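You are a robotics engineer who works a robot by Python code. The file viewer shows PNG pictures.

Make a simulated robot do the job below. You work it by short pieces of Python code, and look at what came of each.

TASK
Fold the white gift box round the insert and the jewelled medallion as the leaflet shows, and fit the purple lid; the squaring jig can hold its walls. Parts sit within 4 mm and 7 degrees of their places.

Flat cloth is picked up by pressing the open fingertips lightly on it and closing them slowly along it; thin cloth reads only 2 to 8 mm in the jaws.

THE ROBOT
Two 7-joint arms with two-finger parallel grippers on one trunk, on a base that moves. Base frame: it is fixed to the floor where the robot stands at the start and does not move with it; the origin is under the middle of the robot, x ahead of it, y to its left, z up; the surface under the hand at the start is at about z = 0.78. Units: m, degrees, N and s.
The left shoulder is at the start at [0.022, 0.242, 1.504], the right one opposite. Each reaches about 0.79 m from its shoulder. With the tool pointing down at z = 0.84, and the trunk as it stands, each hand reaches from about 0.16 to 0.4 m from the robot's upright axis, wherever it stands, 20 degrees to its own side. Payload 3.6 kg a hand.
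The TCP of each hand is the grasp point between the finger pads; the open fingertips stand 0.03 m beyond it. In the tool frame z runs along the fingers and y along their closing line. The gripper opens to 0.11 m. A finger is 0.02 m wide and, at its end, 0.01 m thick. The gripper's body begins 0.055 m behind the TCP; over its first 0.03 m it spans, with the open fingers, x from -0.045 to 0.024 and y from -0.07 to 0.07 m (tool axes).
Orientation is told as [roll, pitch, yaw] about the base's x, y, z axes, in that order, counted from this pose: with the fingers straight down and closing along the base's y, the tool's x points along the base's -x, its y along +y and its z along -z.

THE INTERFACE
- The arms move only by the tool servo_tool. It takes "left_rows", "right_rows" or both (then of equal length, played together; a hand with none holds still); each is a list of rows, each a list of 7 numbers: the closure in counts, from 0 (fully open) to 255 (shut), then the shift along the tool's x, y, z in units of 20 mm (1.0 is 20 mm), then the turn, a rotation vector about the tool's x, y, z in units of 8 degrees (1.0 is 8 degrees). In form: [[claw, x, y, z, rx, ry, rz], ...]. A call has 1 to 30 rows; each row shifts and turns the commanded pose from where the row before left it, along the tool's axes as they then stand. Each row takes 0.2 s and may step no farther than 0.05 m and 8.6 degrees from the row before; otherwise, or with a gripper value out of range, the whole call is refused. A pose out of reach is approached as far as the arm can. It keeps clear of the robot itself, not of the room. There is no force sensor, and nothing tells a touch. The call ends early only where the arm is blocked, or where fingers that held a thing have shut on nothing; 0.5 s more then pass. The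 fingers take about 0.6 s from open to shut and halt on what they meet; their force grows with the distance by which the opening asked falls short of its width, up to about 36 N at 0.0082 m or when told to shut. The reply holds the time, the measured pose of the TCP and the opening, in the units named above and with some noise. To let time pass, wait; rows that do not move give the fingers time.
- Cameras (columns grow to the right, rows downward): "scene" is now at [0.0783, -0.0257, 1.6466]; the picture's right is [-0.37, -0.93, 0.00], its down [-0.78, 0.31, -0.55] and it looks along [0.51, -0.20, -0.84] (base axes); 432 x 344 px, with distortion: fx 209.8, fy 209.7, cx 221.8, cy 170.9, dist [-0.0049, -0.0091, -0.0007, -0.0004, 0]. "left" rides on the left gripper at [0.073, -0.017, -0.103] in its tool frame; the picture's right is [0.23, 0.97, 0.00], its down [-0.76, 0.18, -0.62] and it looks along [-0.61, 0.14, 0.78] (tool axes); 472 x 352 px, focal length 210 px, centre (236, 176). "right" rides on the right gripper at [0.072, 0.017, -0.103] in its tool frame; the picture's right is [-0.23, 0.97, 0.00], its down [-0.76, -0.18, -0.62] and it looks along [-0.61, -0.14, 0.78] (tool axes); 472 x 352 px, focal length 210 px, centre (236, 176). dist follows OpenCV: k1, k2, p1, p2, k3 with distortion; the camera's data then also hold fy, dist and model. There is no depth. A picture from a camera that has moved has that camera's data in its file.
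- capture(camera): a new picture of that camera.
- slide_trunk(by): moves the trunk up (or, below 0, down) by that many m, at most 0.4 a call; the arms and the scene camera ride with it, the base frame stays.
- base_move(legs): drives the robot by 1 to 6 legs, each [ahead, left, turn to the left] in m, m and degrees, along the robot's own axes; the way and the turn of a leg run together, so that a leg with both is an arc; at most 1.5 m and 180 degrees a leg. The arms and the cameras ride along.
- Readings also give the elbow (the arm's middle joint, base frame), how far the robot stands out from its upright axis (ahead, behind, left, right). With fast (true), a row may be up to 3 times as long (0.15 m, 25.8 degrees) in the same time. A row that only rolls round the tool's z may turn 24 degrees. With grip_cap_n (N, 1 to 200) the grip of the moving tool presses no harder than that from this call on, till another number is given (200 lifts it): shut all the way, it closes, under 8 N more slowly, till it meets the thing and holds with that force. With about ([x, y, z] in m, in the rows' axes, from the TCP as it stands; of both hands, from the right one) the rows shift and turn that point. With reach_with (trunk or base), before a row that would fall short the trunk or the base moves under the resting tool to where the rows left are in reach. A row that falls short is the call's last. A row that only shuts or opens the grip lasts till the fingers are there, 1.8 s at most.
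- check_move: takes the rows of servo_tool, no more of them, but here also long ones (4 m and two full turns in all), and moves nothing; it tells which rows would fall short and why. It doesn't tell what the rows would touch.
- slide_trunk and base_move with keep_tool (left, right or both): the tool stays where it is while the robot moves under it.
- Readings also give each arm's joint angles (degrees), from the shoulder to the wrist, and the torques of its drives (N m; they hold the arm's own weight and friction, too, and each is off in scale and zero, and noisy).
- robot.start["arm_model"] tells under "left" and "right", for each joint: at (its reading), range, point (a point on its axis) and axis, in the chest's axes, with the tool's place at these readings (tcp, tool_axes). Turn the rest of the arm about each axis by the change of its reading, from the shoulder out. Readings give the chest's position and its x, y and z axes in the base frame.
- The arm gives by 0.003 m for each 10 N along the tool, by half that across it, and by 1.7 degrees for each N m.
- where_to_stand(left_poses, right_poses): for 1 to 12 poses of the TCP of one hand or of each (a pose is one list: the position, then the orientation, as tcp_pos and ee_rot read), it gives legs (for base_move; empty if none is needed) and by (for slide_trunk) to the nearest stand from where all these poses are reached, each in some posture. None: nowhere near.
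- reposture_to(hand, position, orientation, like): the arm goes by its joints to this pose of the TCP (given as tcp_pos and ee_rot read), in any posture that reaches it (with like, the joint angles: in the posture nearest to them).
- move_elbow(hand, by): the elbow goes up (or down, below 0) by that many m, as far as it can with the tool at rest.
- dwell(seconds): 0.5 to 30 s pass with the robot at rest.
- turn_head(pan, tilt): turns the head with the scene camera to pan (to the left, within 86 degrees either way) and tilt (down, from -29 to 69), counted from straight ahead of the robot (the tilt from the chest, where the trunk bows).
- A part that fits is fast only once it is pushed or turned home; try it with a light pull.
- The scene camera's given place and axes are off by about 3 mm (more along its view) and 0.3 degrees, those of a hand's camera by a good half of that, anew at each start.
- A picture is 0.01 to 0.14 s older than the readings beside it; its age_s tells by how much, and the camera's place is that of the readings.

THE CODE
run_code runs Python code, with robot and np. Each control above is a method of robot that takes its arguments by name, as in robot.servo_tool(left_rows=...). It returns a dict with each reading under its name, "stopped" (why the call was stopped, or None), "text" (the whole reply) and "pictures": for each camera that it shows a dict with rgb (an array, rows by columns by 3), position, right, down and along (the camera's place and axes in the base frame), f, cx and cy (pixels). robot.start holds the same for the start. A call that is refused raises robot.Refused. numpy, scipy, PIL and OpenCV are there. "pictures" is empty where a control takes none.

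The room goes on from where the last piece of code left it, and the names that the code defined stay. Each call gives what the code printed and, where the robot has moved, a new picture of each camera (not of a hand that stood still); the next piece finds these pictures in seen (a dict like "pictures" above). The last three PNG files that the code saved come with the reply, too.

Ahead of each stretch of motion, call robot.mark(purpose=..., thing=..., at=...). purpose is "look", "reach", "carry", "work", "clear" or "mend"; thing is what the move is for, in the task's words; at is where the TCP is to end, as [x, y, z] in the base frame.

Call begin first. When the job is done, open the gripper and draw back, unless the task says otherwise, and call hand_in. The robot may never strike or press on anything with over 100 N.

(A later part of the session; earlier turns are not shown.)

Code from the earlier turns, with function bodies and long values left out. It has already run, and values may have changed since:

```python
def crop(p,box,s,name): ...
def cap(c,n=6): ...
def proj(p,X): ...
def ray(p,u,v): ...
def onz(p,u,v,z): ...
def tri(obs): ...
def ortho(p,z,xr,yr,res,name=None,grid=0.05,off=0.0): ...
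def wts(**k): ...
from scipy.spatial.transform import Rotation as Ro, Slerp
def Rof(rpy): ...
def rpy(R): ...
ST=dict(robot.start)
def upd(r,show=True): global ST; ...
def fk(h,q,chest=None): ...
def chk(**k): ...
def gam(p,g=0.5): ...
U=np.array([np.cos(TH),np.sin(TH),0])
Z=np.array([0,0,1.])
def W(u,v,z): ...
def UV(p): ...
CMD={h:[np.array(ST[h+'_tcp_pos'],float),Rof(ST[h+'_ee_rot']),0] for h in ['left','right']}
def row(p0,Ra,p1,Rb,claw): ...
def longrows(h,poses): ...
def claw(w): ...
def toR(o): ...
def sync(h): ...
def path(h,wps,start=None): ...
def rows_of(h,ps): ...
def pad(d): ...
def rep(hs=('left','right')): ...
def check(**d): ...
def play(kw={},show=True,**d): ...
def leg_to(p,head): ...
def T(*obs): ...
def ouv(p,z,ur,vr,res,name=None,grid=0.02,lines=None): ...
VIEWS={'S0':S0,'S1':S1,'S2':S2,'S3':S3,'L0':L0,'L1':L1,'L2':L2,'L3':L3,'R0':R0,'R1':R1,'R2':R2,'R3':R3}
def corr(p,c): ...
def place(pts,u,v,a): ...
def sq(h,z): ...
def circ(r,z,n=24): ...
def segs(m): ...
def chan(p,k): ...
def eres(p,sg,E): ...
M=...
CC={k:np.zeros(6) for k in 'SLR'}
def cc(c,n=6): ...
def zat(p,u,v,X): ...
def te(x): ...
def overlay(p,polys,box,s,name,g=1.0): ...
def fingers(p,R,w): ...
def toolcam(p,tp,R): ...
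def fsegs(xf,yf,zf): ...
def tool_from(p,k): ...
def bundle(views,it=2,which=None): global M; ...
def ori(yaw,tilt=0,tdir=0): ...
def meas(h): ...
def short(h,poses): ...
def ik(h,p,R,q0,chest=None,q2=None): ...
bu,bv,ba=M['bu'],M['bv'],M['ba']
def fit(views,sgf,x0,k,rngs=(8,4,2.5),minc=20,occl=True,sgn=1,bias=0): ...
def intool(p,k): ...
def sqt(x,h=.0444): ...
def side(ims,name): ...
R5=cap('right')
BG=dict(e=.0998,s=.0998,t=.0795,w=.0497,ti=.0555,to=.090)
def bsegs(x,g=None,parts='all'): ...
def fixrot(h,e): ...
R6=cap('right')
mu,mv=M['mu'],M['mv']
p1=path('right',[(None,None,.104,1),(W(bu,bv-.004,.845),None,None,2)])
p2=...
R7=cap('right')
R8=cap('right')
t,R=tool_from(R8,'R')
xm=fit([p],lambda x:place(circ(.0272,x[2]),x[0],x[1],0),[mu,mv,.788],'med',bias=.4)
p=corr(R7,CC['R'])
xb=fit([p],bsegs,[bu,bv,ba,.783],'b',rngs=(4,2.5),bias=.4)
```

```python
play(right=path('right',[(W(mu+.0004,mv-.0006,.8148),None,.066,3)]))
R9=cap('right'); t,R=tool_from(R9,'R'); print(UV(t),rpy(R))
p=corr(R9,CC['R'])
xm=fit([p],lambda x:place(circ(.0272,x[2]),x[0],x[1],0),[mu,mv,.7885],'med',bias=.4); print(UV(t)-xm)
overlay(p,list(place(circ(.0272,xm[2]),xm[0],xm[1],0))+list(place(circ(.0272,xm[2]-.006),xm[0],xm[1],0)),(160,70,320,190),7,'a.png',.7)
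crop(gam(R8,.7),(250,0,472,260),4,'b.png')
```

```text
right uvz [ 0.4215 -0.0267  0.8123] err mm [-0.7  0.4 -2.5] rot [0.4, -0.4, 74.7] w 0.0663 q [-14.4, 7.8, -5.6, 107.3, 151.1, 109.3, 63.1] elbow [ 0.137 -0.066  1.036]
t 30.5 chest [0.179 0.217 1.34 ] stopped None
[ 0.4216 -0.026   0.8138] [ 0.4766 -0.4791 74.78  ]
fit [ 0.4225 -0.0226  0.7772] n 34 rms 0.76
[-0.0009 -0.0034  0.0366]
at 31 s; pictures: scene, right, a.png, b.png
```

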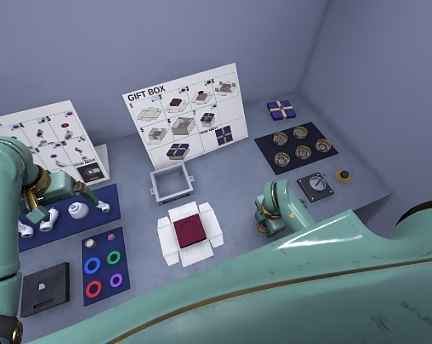

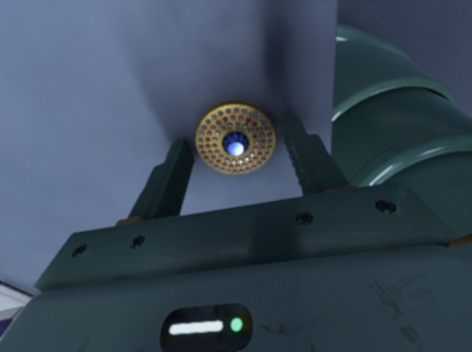

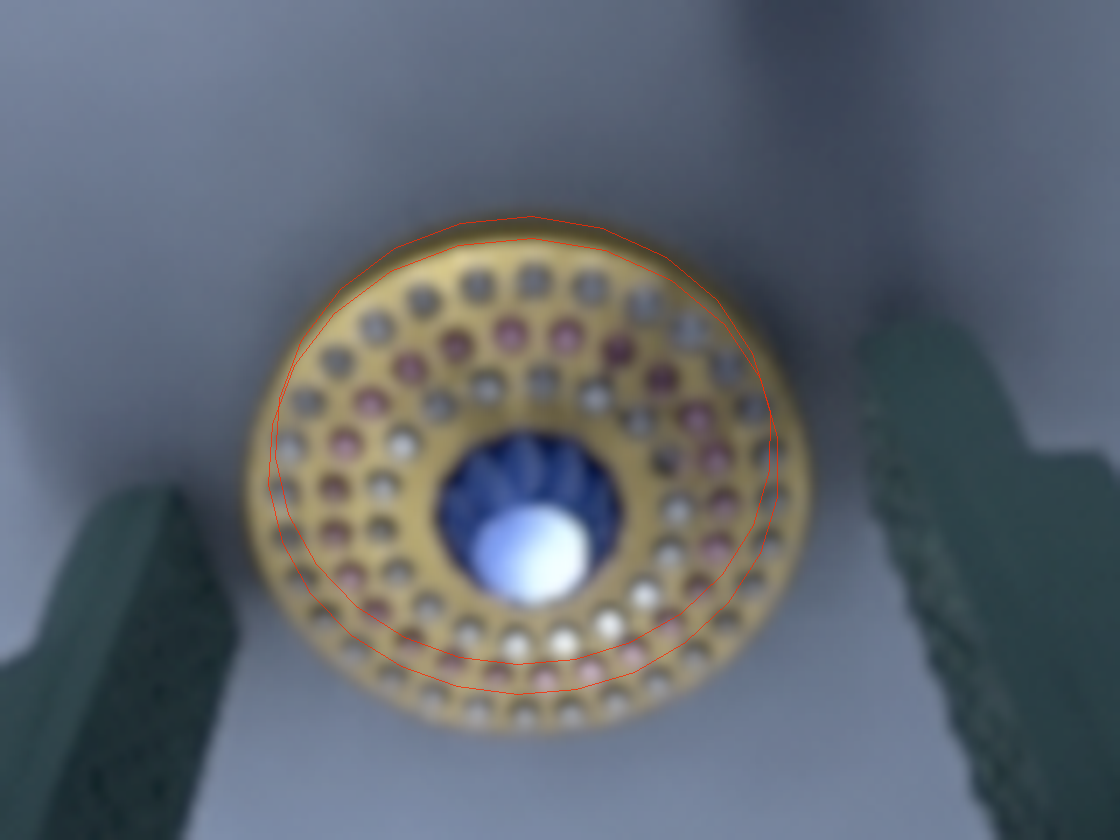

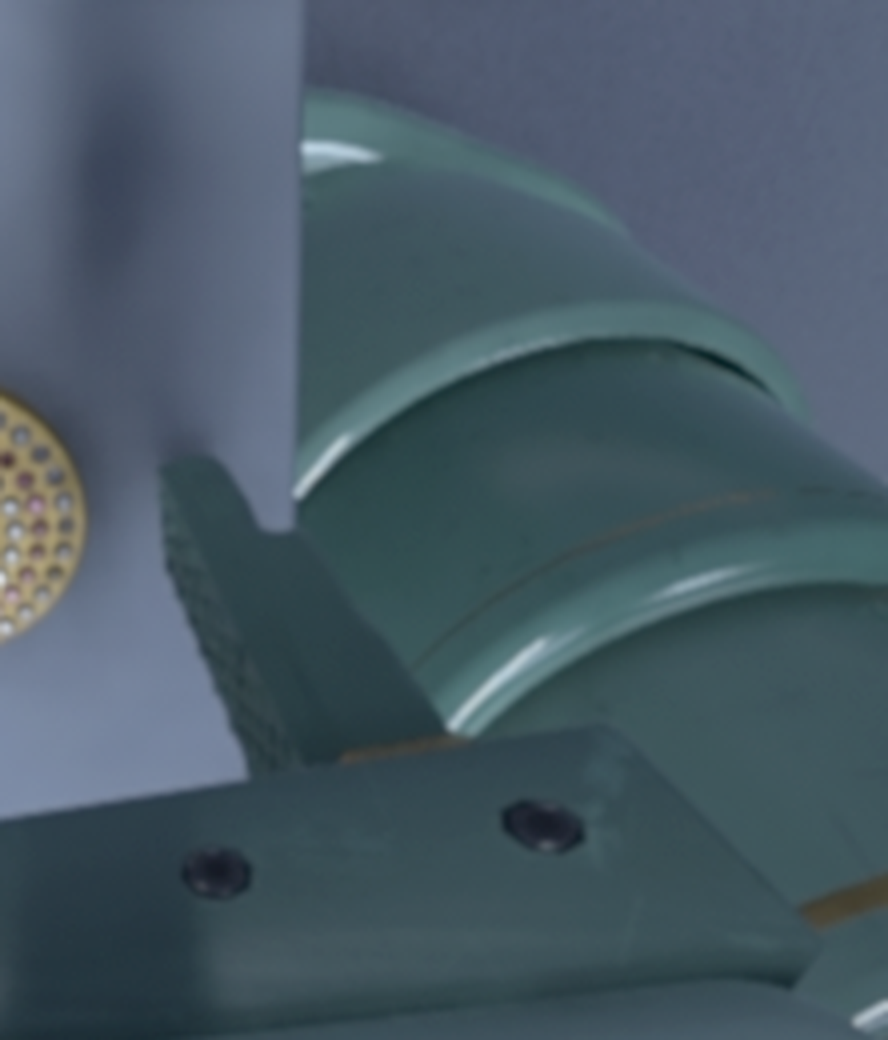

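```python
xm=fit([p],lambda x:place(circ(.0272,x[2]),x[0],x[1],0),[mu,mv,.7885],'med',rngs=(2.5,2),bias=.4); print(UV(t)-xm)
play(right=path('right',[(None,None,.047,1)]))
if 0.05<ST['right_width']<0.058:
    robot.mark(purpose='carry',thing='jewelled medallion',at=list(W(bu,bv,.829)))
    ok=play(right=path('right',[(W(mu,mv,.832),None,None,3),(W(mu+.012,mv+.035,.86),None,None,2),(W(bu-.008,bv-.03,.86),None,None,.03),(W(bu,bv-.002,.837),None,None,3)]))
    R10=cap('right'); t,R=tool_from(R10,'R'); print(UV(t),rpy(R)); p=corr(R10,CC['R'])
    xb=fit([p],bsegs,[bu,bv,ba,.783],'b',rngs=(4,2.5),bias=.4)
    tt=UV(t); xm=fit([p],lambda x:place(circ(.0272,x[2]),x[0],x[1],0),[tt[0],tt[1],tt[2]-.025],'b',rngs=(3,2),bias=.4)
    overlay(p,list(place(circ(.0272,xm[2]),xm[0],xm[1],0))+list(place(circ(.03,xb[3]+.016),*xb[:3])),(120,40,350,210),5,'a.png',.7)
```

```text
fit [ 0.4211 -0.0267  0.7899] n 41 rms 0.14
[0.0005 0.0007 0.0239]
right uvz [ 0.4217 -0.0266  0.814 ] err mm [-0.5  0.5 -0.8] rot [0.1, -0.1, 74.7] w 0.0532 q [-14.7, 7.7, -5.4, 107.5, 151.0, 108.8, 63.2] elbow [ 0.137 -0.064  1.033]
t 31.4 chest [0.179 0.217 1.34 ] stopped None
right uvz [0.4913 0.2175 0.8355] err mm [-0.4  1.7 -1.5] rot [0.3, -0.7, 74.7] w 0.0532 q [13.3, -4.8, -41.7, 82.3, 146.5, 114.1, 95.2] elbow [0.277 0.021 1.04 ]
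t 35.4 chest [0.179 0.217 1.339] stopped None
[0.4922 0.2171 0.8368] [ 0.2854 -0.6873 74.7284]
fit [0.4921 0.2168 0.4931 0.7833] n 86 rms 0.11
fit [0.4919 0.2159 0.8146] n 46 rms 0.15
at 35 s; pictures: scene, right, a.png
```

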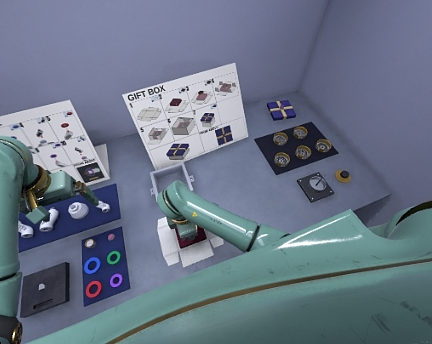

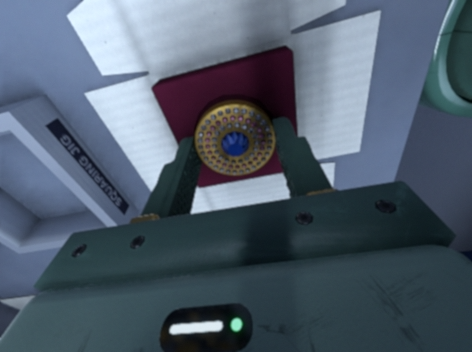

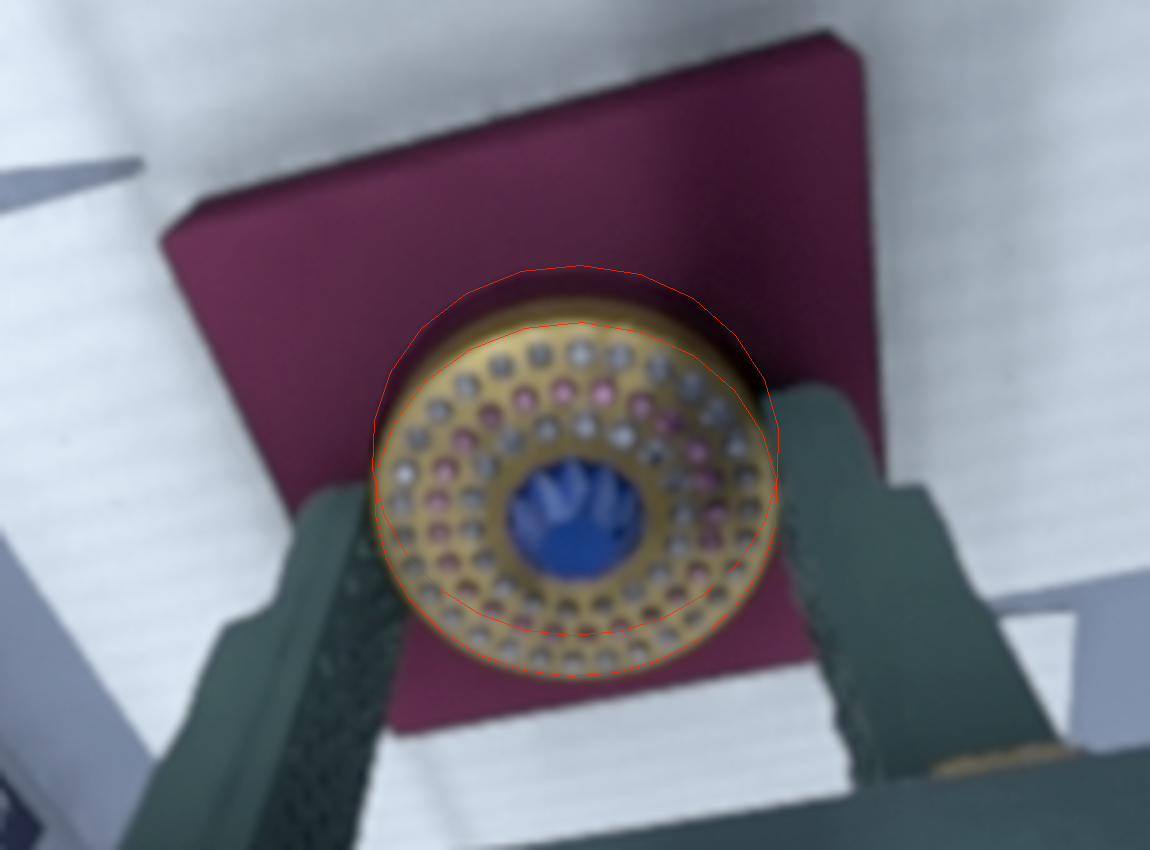

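```python
play(right=path('right',[(W(bu+.0001,bv-.0016,.8298),None,None,3)]))
robot.mark(purpose='clear',thing='jewelled medallion',at=list(W(bu,bv-.02,.85)))
play(right=path('right',[(None,None,.060,1),(W(bu,bv-.003,.843),None,None,1),(W(bu,bv-.025,.852),None,None,2)]))
R11=cap('right'); t,R=tool_from(R11,'R'); print(UV(t),rpy(R)); p=corr(R11,CC['R'])
xb=fit([p],bsegs,[bu,bv,ba,.783],'b',rngs=(4,2.5),bias=.4)
xm=fit([p],lambda x:place(circ(.0272,x[2]),x[0],x[1],0),[xb[0],xb[1],xb[3]+.018],'b',rngs=(3,2),bias=.4)
overlay(p,list(place(sq(.0442,xb[3]+.016),*xb[:3]))+list(place(circ(.03,xb[3]+.016),*xb[:3])),(140,60,350,220),6,'a.png',.7)
```

```text
right uvz [0.4917 0.2163 0.8321] err mm [-0.1  0.1  2.3] rot [0.0, -0.6, 74.5] w 0.0532 q [13.0, -5.2, -41.2, 81.3, 146.5, 112.6, 95.4] elbow [0.278 0.023 1.039]
t 36.3 chest [0.177 0.216 1.339] stopped None
right uvz [0.4911 0.1933 0.8509] err mm [-0.6  0.5 -1.1] rot [0.0, -0.6, 74.5] w 0.0602 q [11.2, -2.4, -39.0, 88.9, 143.4, 119.4, 89.6] elbow [0.268 0.007 1.033]
t 37.7 chest [0.179 0.217 1.341] stopped None
[0.4928 0.1931 0.8528] [-0.003  -0.5187 74.7547]
fit [0.4927 0.2177 0.5428 0.7836] n 89 rms 0.09
fit [0.4927 0.2155 0.8088] n 47 rms 0.09
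at 38 s; pictures: scene, right, a.png
```

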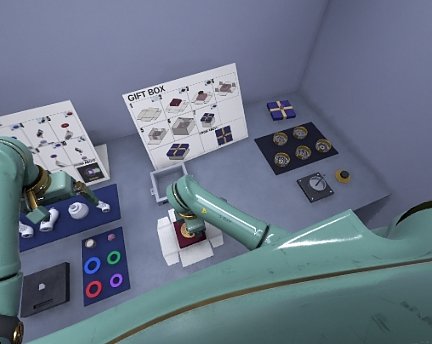

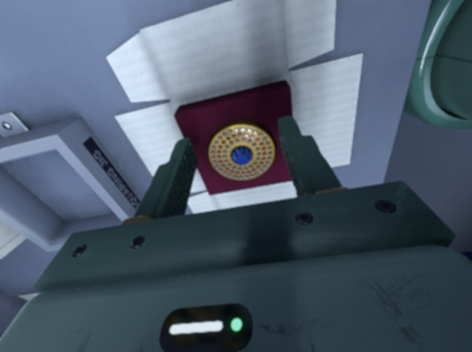

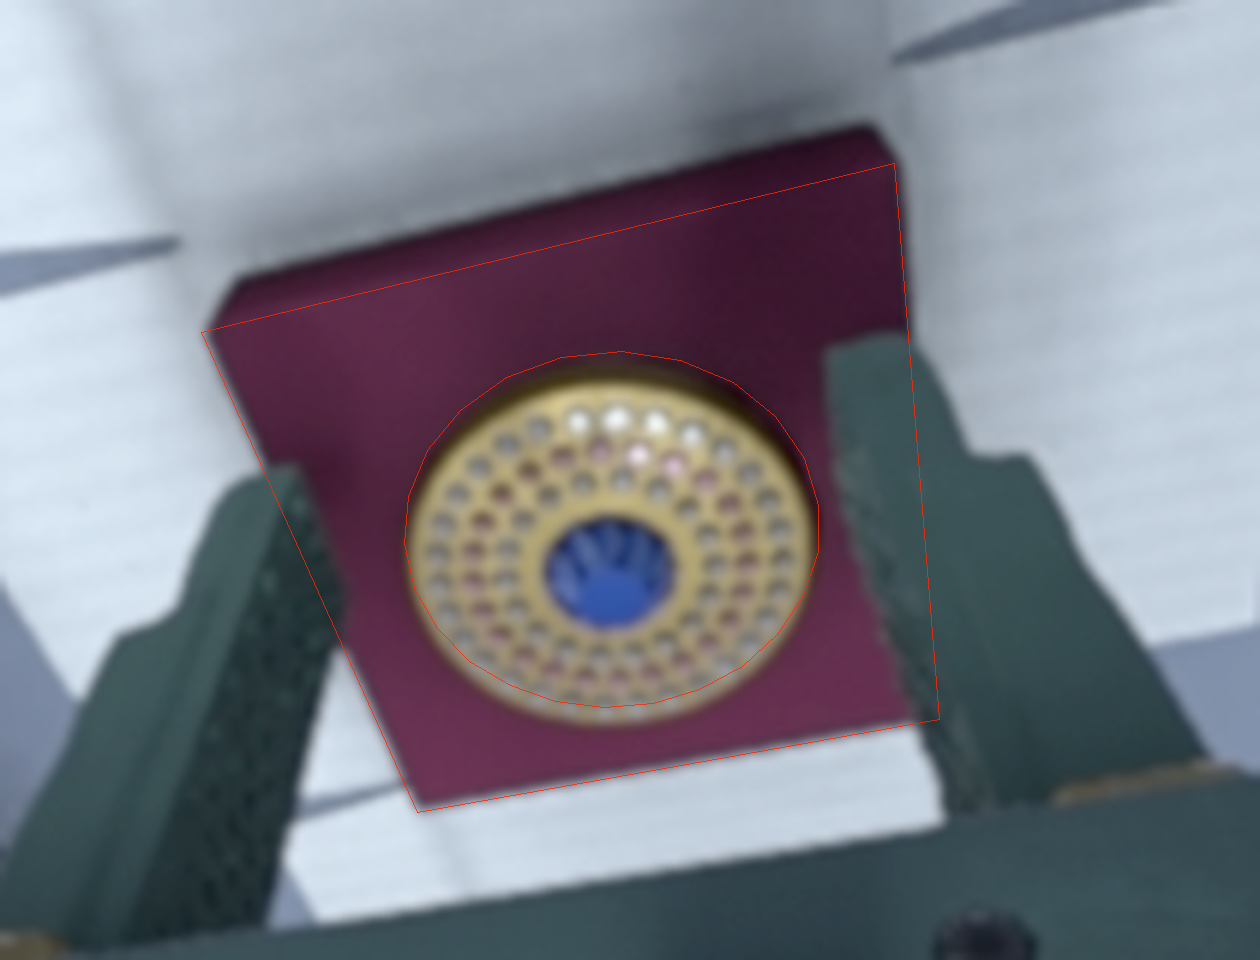

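```python
B=[.4918,.2173,.52]; ZB=.7828
def BL(a,b,z): return place([a,b,ZB+z],*B)
def bori(yaw,tilt=0,tdir=0): return ori(yaw+B[2],tilt,tdir+B[2])
def at(pt,R,tp): return np.asarray(pt)-R@np.asarray(tp,float)
def padpt(R,w,d):
    "inner tip edge of the finger on the side d (world direction)"
    return np.array([0,np.sign(R[:,1]@d)*w/2,.03])
RL=bori(-90,12,90); hold=at(BL(0,.078,0),RL,[.01,0,.03])
Rr=bori(90,1.5,0); w=.10; tp=padpt(Rr,w,U)
print('other tip height',(Rr@(tp*[1,-1,1]-tp))[2])
pl=path('left',[(hold+W(.01,.03,.05),bori(-80,10,90),.075,10),(hold+.008*Z,RL,.07,3)])
pr=path('right',[(at(BL(.080,-.068,.035),Rr,tp),Rr,w,4),(at(BL(.086,-.070,.006),Rr,tp),Rr,w,3)])
print(check(left=pl,right=pr))
pl2=path('left',[(hold-.005*Z,None,None,2)],start=pl[-1]); pr2=path('right',[(at(BL(.076,-.070,0),Rr,tp),Rr,w,1),(at(BL(.035,-.070,.03),Rr,tp),Rr,w,2),(at(BL(.01,-.070,.0),Rr,tp),Rr,w,2)],start=pr[-1])
print(check(left=pl+pl2,right=pr+[pr[-1]]*8+pr2))
```

```text
other tip height 0.002617694830787316
True
True
at 38 s; pictures: scene
```

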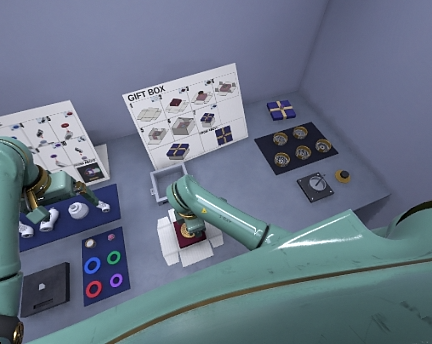

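```python
robot.mark(purpose='reach',thing='white gift box (left flap and far right tab)',at=list(pr[-1][0]))
play(left=pl,right=pr)
def look(h,parts='all',x0=None,rngs=(4,2.5)):
    k=h[0].upper(); raw=cap(h); p=corr(raw,CC[k]); t,R=tool_from(raw,k)
    xb=fit([p],lambda x:bsegs(x,parts=parts),x0 or [*B,ZB],'b',rngs=rngs,bias=.38)
    p['t'],p['R'],p['xb'],p['w']=t,R,xb,ST[h+'_width']
    for s in (1,-1): print(h,'tip',s,(loc(t+R@[0,s*p['w']/2,.03],xb)*1000).round(1))
    return p
def loc(X,xb):
    d=UV(X)-[xb[0],xb[1],xb[3]]; c,s=np.cos(np.radians(xb[2])),np.sin(np.radians(xb[2])); return np.array([c*d[0]+s*d[1],-s*d[0]+c*d[1],d[2]])
def rebase(p):
    "shift the camera so that the fitted blank lies at B"
    q=dict(p); xb=p['xb']; Rz=Ro.from_euler('z',B[2]-xb[2],degrees=True).as_matrix()
    q['position']=BL(*loc(p['position'],xb))
    for k in ['right','down','along']: q[k]=Rz@p[k]
    return q
R12=look('right'); L12=look('left')
p11=corr(R11,CC['R']); p11['xb']=xb
vs=[rebase(q) for q in (p11,R12,L12)]
xm=fit(vs,lambda x:place(circ(x[3],x[2]),x[0],x[1],0),[B[0],B[1],ZB+.022,.0277],'b',rngs=(3,2),bias=.4); print(loc(W(*xm[:3]),[*B,ZB]))
side([overlay(q,list(place(sq(.0442,ZB+.016),*B))+list(place(circ(.03,ZB+.016),*B)),(120,100,360,230),3,None,.7) for q in vs[1:]],'a.png')
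```

```text
left uvz [0.4915 0.2909 0.8214] err mm [ 0.4 -0.9 -0.8] rot [-0.3, -11.8, -104.5] w 0.0689 q [14.2, 15.0, -45.3, 90.9, 56.9, -96.8, -17.7] elbow [0.278 0.521 1.046]
right uvz [0.5301 0.147  0.8193] err mm [ 0.9 -0.6 -0.8] rot [1.7, -0.5, 75.2] w 0.1005 q [12.7, -4.4, -26.7, 79.1, 145.6, 111.4, 81.1] elbow [0.278 0.01  1.039]
t 40.9 chest [0.18  0.216 1.339] stopped None
fit [0.493  0.2181 0.494  0.7839] n 80 rms 0.1
right tip 1 [-13.7 -69.8   8.1]
right tip -1 [ 86.8 -70.    5.4]
fit [0.4921 0.2183 0.3818 0.782 ] n 67 rms 0.07
left tip 1 [34.8 66.5  9.8]
left tip -1 [-34.1  66.4  10.1]
fit [0.4919 0.2155 0.8072 0.0274] n 76 rms 0.17
[ 0.0001 -0.0018  0.0244]
at 41 s; pictures: scene, right, left, a.png
```

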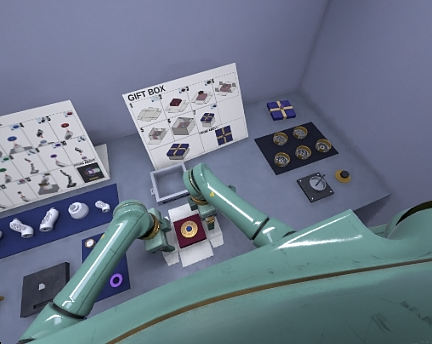

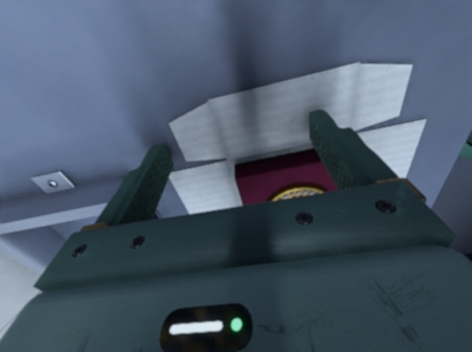

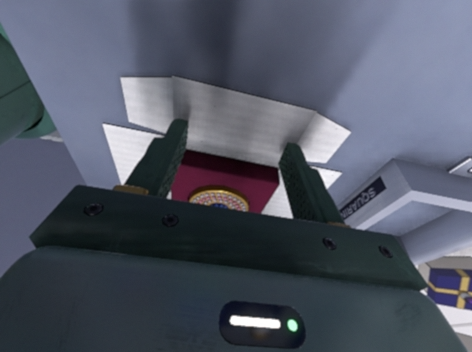

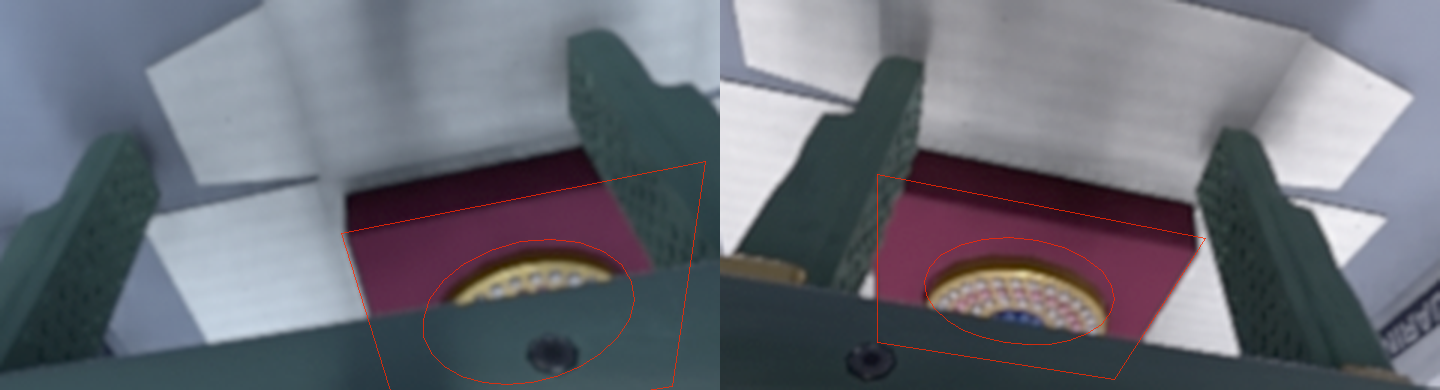

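```python
crop(gam(R12,.6),(225,135,345,215),11,'a.png')
crop(gam(L12,.6),(165,140,290,220),11,'b.png')
S12=cc('scene'); crop(gam(S12,.7),(165,205,215,255),20,'c.png')
```

```text
at 41 s; pictures: a.png, b.png, c.png
```

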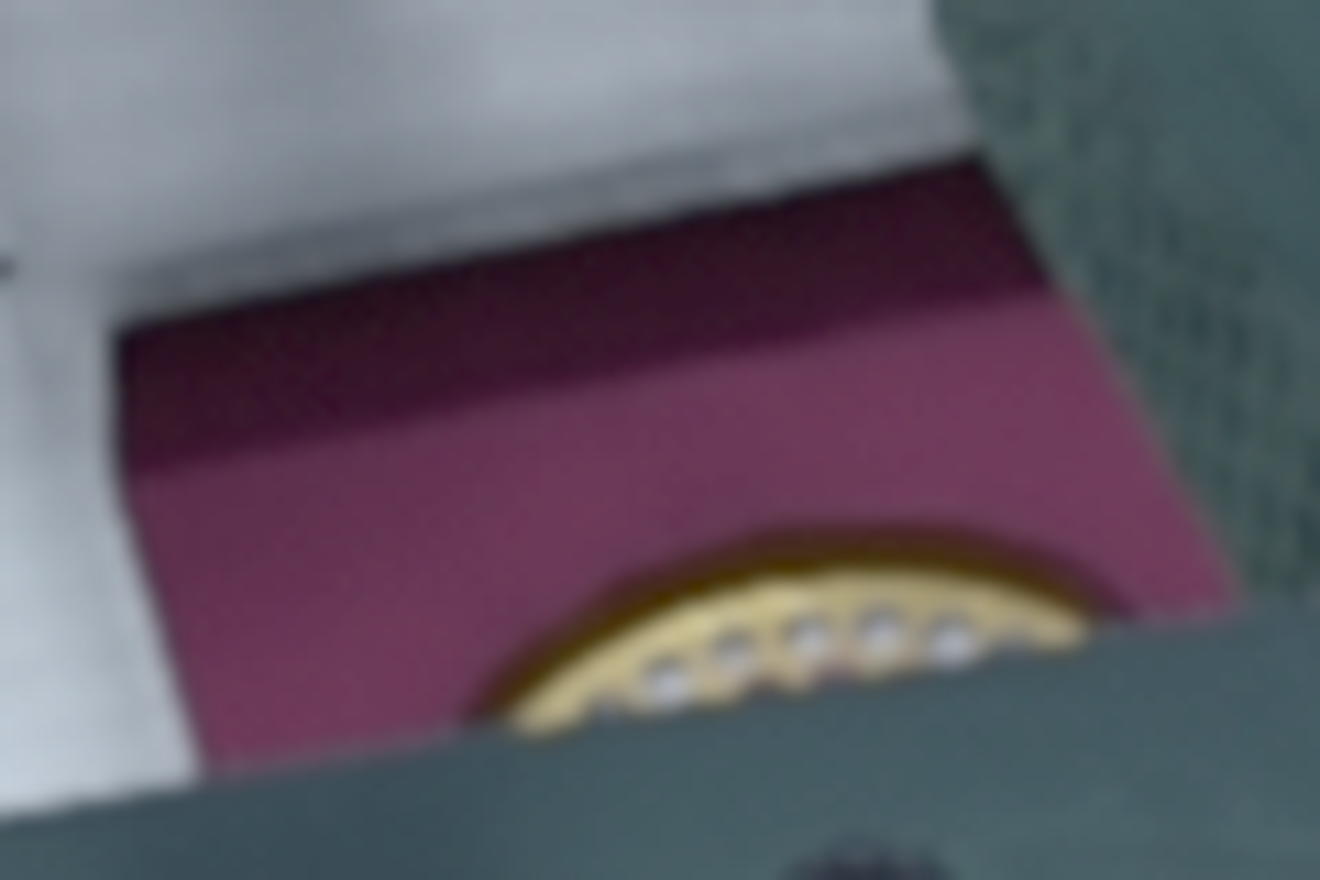

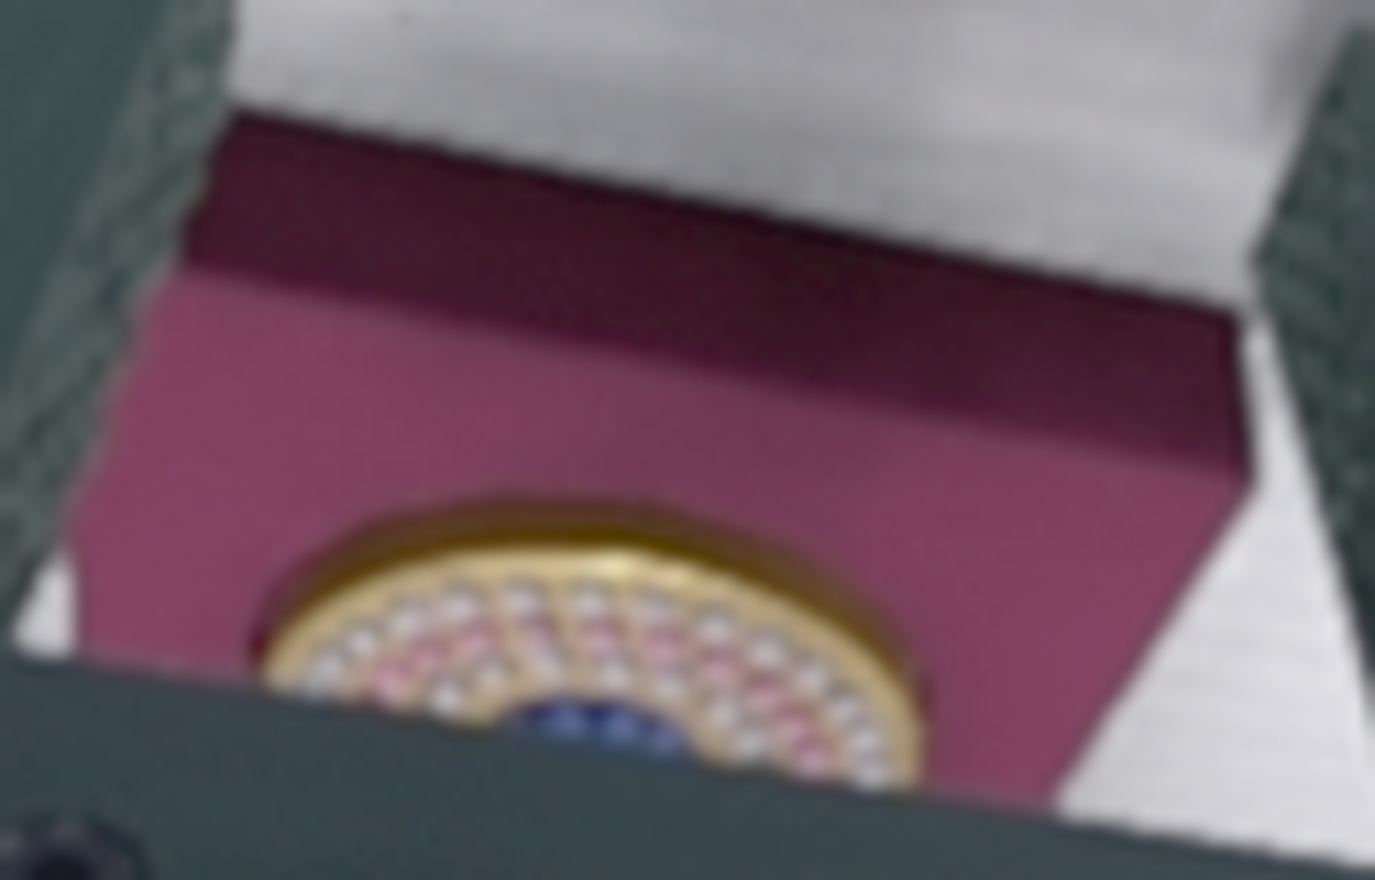

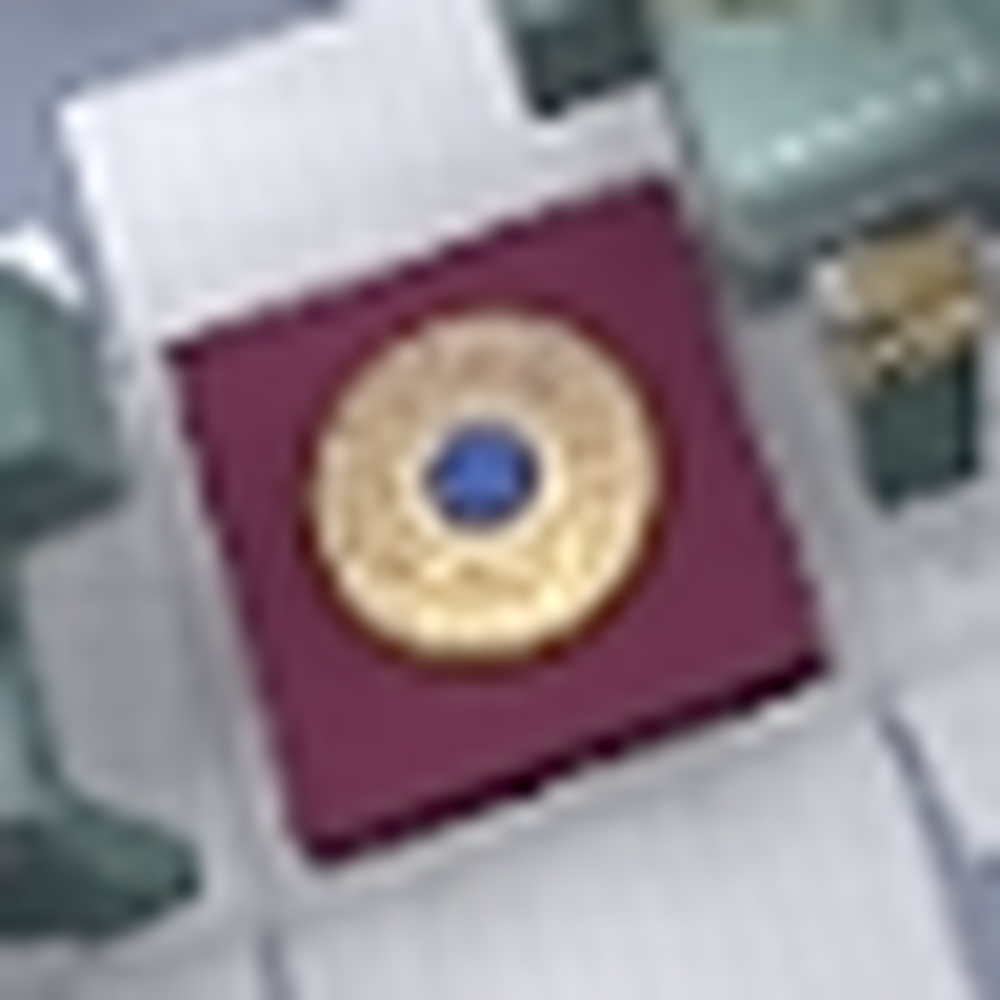

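```python
for q,o,b_,t_ in [(vs[1],(225,135),(115,328),(120,478)),(vs[2],(165,140),(1243,315),(1255,487))]:
    X=onz(q,o[0]+b_[0]/11,o[1]+b_[1]/11,ZB); print(loc(X,[*B,ZB]),zat(q,o[0]+t_[0]/11,o[1]+t_[1]/11,X)-ZB)
T0={h:np.array(ST[h+'_joint torques']) for h in ['left','right']}
def force(h,T0):
    t,R,pts,ax=fk(h,ST[h+'_joint angles']); J=np.array([np.cross(a,t-p) for a,p in zip(ax,pts)]); wt=np.array([1/.3,1/.3,1/.3,1/.15,1/.05,1/.05,0])
    return (-UV(np.linalg.lstsq(J*wt[:,None],(np.array(ST[h+'_joint torques'])-T0[h])*wt,rcond=None)[0])).round(1)
robot.mark(purpose='work',thing='white gift box: far right tab',at=list(at(BL(.038,-.07,.023),Rr,tp)))
pl=path('left',[(hold-.0045*Z,None,None,3)])
pr=path('right',[(at(BL(.085,-.070,-.0025),Rr,tp),Rr,w,3),(at(BL(.0755,-.070,-.0025),Rr,tp),Rr,w,3)])
play(left=pl,right=pr)
print(force('left',T0),force('right',T0))
R13=look('right'); L13=look('left')
crop(gam(R13,.7),(110,90,250,200),8,'a.png')
```

```text
[ 0.0424 -0.0445  0.    ] 0.017559073140391734
[0.044  0.0394 0.    ] 0.017472301587194816
left uvz [0.4909 0.2909 0.8135] err mm [-0.2 -0.9  3.8] rot [-0.1, -12.0, -105.0] w 0.0688 q [14.1, 14.8, -45.8, 89.3, 55.7, -94.5, -19.3] elbow [0.277 0.52  1.042]
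right uvz [0.5193 0.1473 0.8111] err mm [ 0.6 -0.2 -0.5] rot [1.3, -0.5, 75.0] w 0.101 q [10.5, -4.7, -26.3, 79.9, 145.0, 109.4, 81.8] elbow [0.268 0.014 1.037]
t 42.6 chest [0.18  0.215 1.339] stopped None
[-0.8  1.5  7.2] [ 4.4 -1.3  1.7]
fit [ 0.4898  0.2188 -0.3148  0.7838] n 64 rms 0.13
right tip 1 [-21.2 -70.1  -0.2]
right tip -1 [ 79.8 -68.9  -2.4]
fit [ 0.4902  0.2183 -0.4428  0.7819] n 67 rms 0.1
left tip 1 [34.5 66.1  1.4]
left tip -1 [-34.3  65.3   1.6]
at 43 s; pictures: scene, right, left, a.png
```

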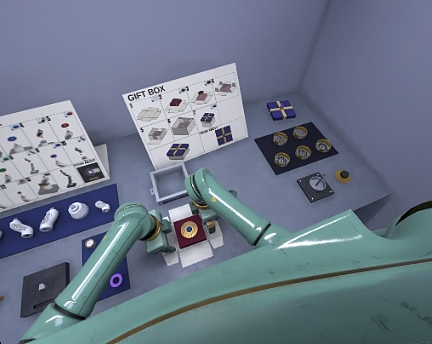

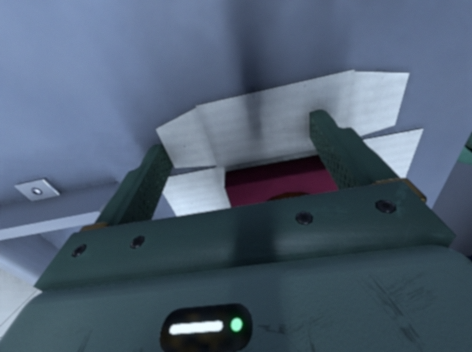

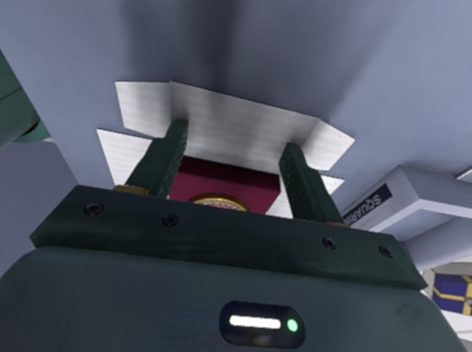

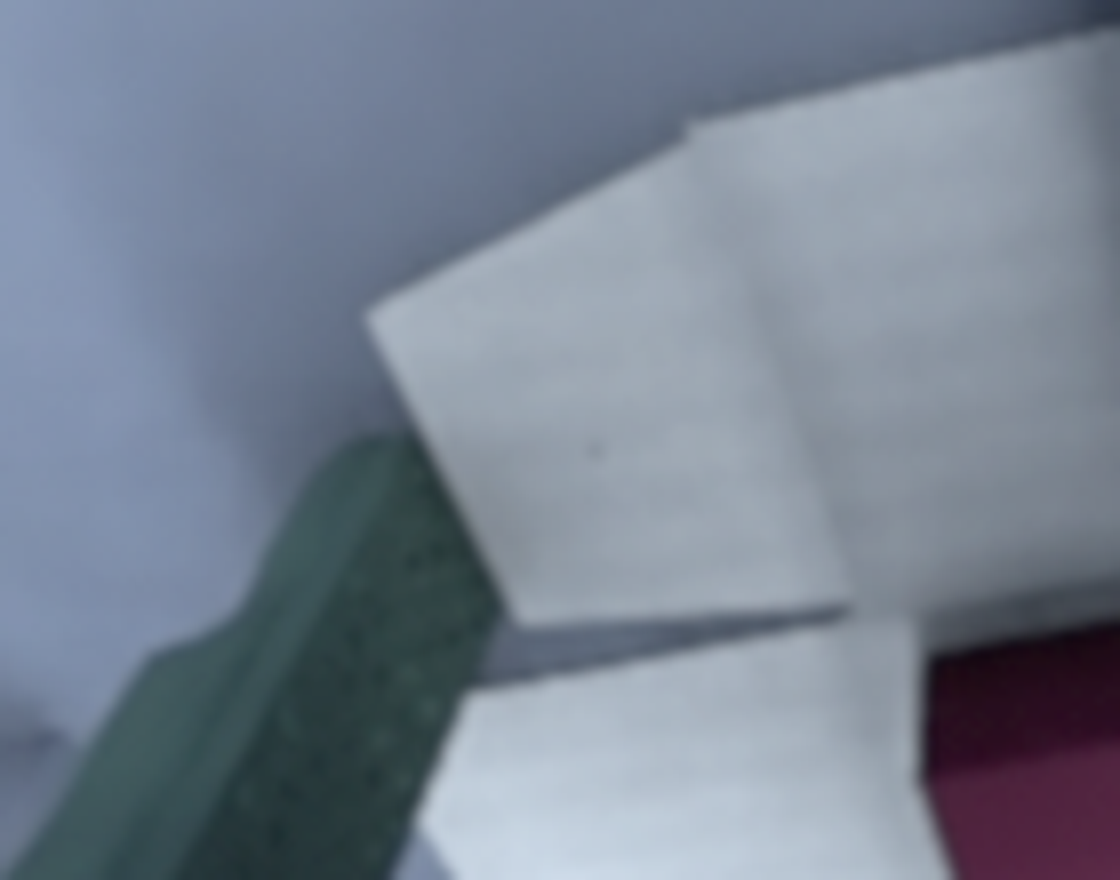

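```python
def arc(ths,d=.004,r=.032,h=.0475,z0=-.0025): return [(h-d+r*np.cos(np.radians(t)),z0+r*np.sin(np.radians(t))) for t in ths]
pr=path('right',[(at(BL(a,-.070,z),Rr,tp),Rr,w,1) for a,z in arc([5,12,22,33,45])])
play(right=pr); print(force('left',T0),force('right',T0))
R14=look('right','walls'); crop(gam(R14,.7),(110,70,270,200),7,'a.png')
```

```text
right uvz [0.5093 0.1479 0.8335] err mm [-0.   0.5 -0.7] rot [1.5, -0.5, 75.1] w 0.1002 q [9.7, -2.2, -29.3, 86.7, 143.7, 116.7, 80.8] elbow [0.265 0.001 1.034]
t 43.9 chest [0.178 0.217 1.34 ] stopped None
[-0.7  1.3  7.7] [1.3 0.8 0.7]
fit [ 0.4901  0.2179 -0.586   0.7844] n 36 rms 0.11
right tip 1 [-31.1 -70.8  21.8]
right tip -1 [ 69.  -69.1  19.2]
at 44 s; pictures: scene, right, a.png
```

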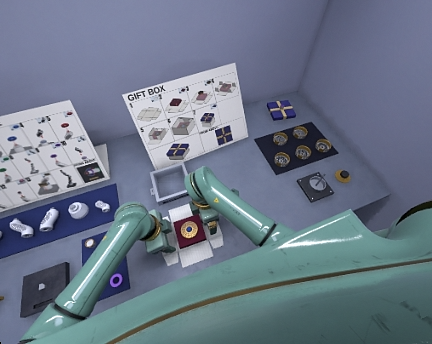

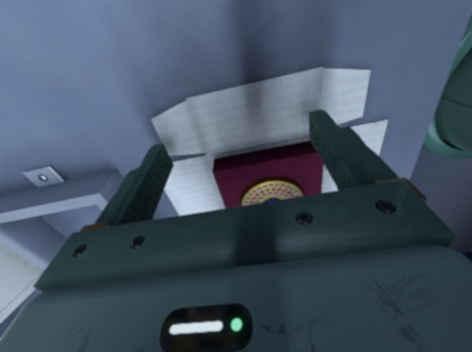

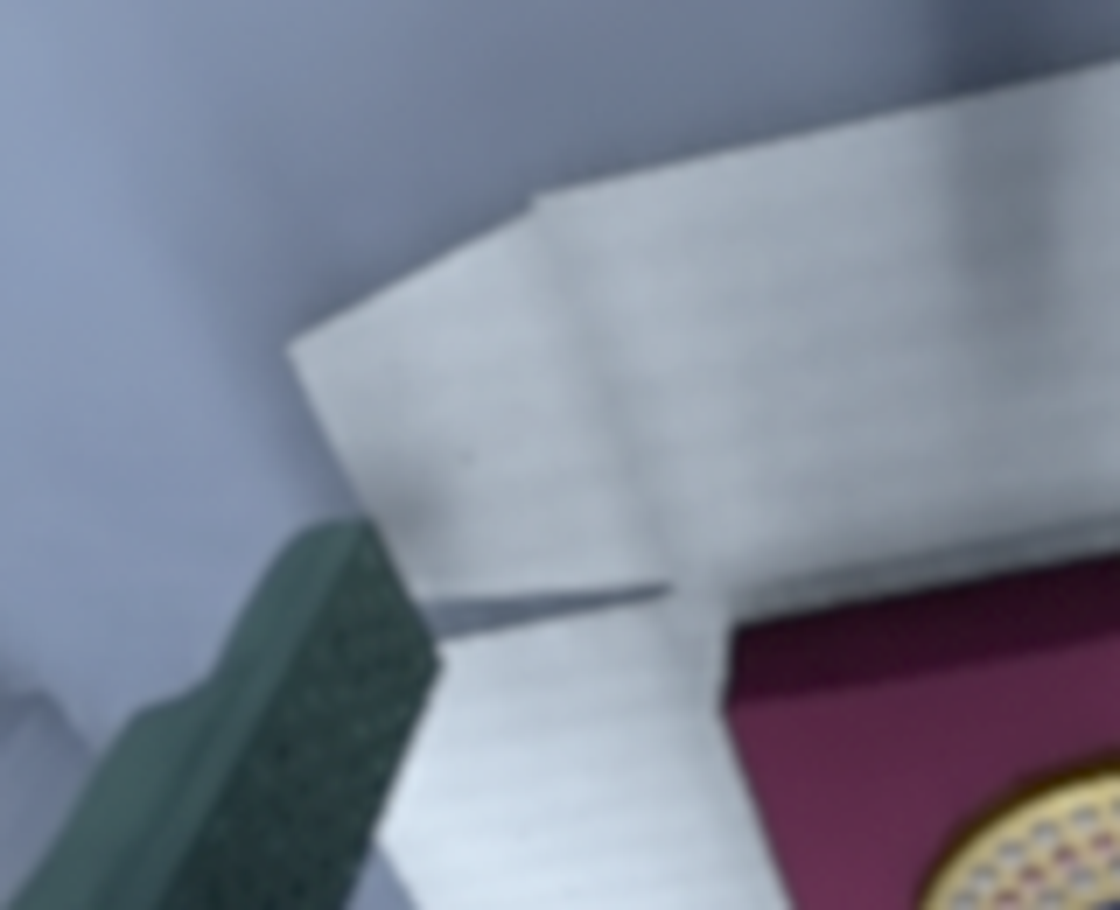

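```python
HB=.0505; HE=.050; HT=.0475
def wallpt(s,th,a,r,n=0):
    "side wall s (+1 left, -1 right): a along crease, r from crease, n off its inner face"
    c,sn=np.cos(np.radians(th)),np.sin(np.radians(th)); return np.array([a,s*(HB+r*c-n*sn),r*sn+n*c])
def tabpt(s,e,th,ph,l,r): return wallpt(s,th,e*(HT+l*np.cos(np.radians(ph))),r,l*np.sin(np.radians(ph)))
def endpt(e,th,b,r): return np.array([e*(HE+r*np.cos(np.radians(th))),b,r*np.sin(np.radians(th))])
def tabpoly(s,e,th,ph): return np.array([tabpt(s,e,th,ph,l,r) for l,r in [(0,.001),(.032,.0052),(.032,.0392),(0,.047)]])
def wallpoly(s,th): return np.array([wallpt(s,th,a,r) for a,r in [(HT,0),(HT,.0493),(-HT,.0493),(-HT,0)]])
def endpoly(e,th): return np.array([endpt(e,th,b,r) for b,r in [(.0497,0),(.0497,.0498),(-.0497,.0498),(-.0497,0)]])
ANG=dict(L=0,R=0,F=0,N=0,LF=0,LN=0,RF=0,RN=0); SG=dict(L=1,R=-1,F=1,N=-1)
def boxpolys(x,A=None):
    A=dict(ANG,**(A or {})); ps=[wallpoly(SG[k],A[k]) for k in 'LR']+[endpoly(SG[k],A[k]) for k in 'FN']+[tabpoly(SG[k],SG[j],A[k],A[k+j]) for k in 'LR' for j in 'FN']
    return [place(q+[0,0,x[3]],*x[:3]) for q in ps]
def tabang(p,s,e,px,x=None,th=0,r=.0392):
    x=p['xb'] if x is None else x; phs=np.arange(-10,150,.25)
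    d=[np.linalg.norm(proj(p,place(tabpt(s,e,th,ph,.032,r)+[0,0,x[3]],*x[:3]))-px) for ph in phs]; i=np.argmin(d); return phs[i],round(d[i],2)
print(tabang(R14,-1,1,np.array([110+287/7,70+348/7])),tabang(R13,-1,1,np.array([110+365/8,90+315/8])))
overlay(R14,boxpolys(R14['xb']),(110,50,400,220),4.5,'a.png',.7)
L14=look('left')
```

```text
(np.float64(-0.75), np.float64(1.27)) (np.float64(-1.0), np.float64(1.59))
fit [ 0.4898  0.2183 -0.6611  0.7818] n 67 rms 0.11
left tip 1 [34.5 66.2  1.4]
left tip -1 [-34.3  65.1   1.5]
at 44 s; pictures: a.png
```

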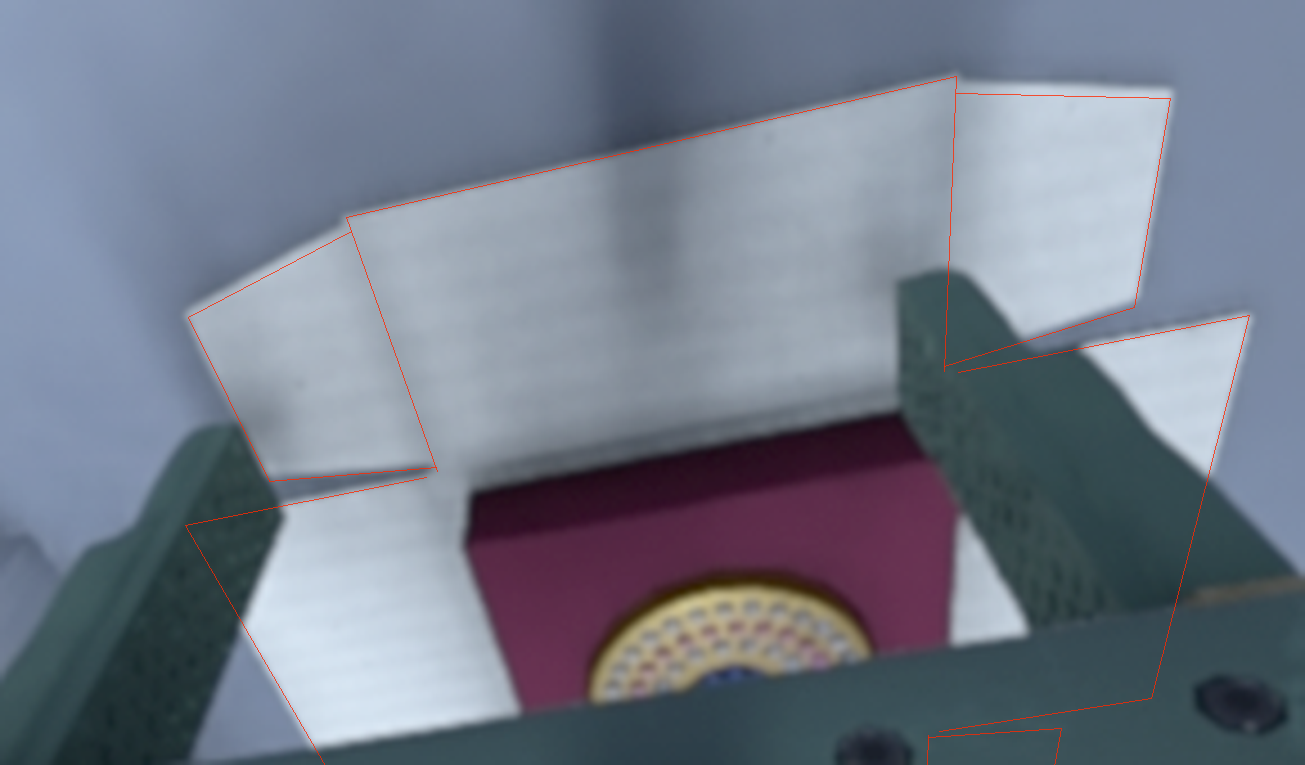

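```python
B[:]=[.4898,.2176,-.58]
Rr=bori(90,1.5,0); tp=padpt(Rr,w,U)
def arc2(td,r=.032,h=.0475,z0=-.0025): return [(h-d/1000+r*np.cos(np.radians(t)),z0+r*np.sin(np.radians(t))) for t,d in td]
pl=path('left',[(hold-.0115*Z,None,None,3)])
pts=[(.083,.012,1),(.085,.003,1),(.084,-.003,2),(.0765,-.003,2)]+[(a,z,1) for a,z in arc2([(3,4.2),(8,5.4),(15,6.4),(24,7.2),(34,7.8)])]
pr=path('right',[(at(BL(a,-.070,z),Rr,tp),Rr,w,n) for a,z,n in pts])
play(left=pl,right=pr); print(force('left',T0),force('right',T0))
R15=look('right','walls',rngs=(8,4,2.5)); crop(gam(R15,.7),(110,70,270,200),7,'a.png'); L15=look('left',rngs=(8,4,2.5))
```

```text
left uvz [0.4909 0.2907 0.8131] err mm [-0.3 -1.1 10.4] rot [0.0, -11.8, -105.6] w 0.0688 q [14.4, 14.7, -46.0, 88.6, 55.9, -94.2, -20.2] elbow [0.278 0.516 1.043]
right uvz [0.5087 0.1466 0.8313] err mm [ 2.5 -0.8  1.8] rot [0.4, -0.4, 73.9] w 0.1012 q [8.8, -2.7, -28.7, 86.6, 143.2, 114.6, 82.5] elbow [0.261 0.003 1.036]
t 46.4 chest [0.176 0.216 1.339] stopped None
[-8.8  4.5 30.7] [ 9.4 -2.6  5.9]
fit [ 0.4888  0.2185 -1.2835  0.7833] n 35 rms 0.05
right tip 1 [-30.3 -70.   18.5]
right tip -1 [ 70.9 -69.2  17.6]
fit [ 0.4888  0.2178 -1.3731  0.7809] n 67 rms 0.07
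left tip 1 [34.4 66.1  1. ]
left tip -1 [-34.4  65.    1.1]
at 47 s; pictures: scene, a.png
```

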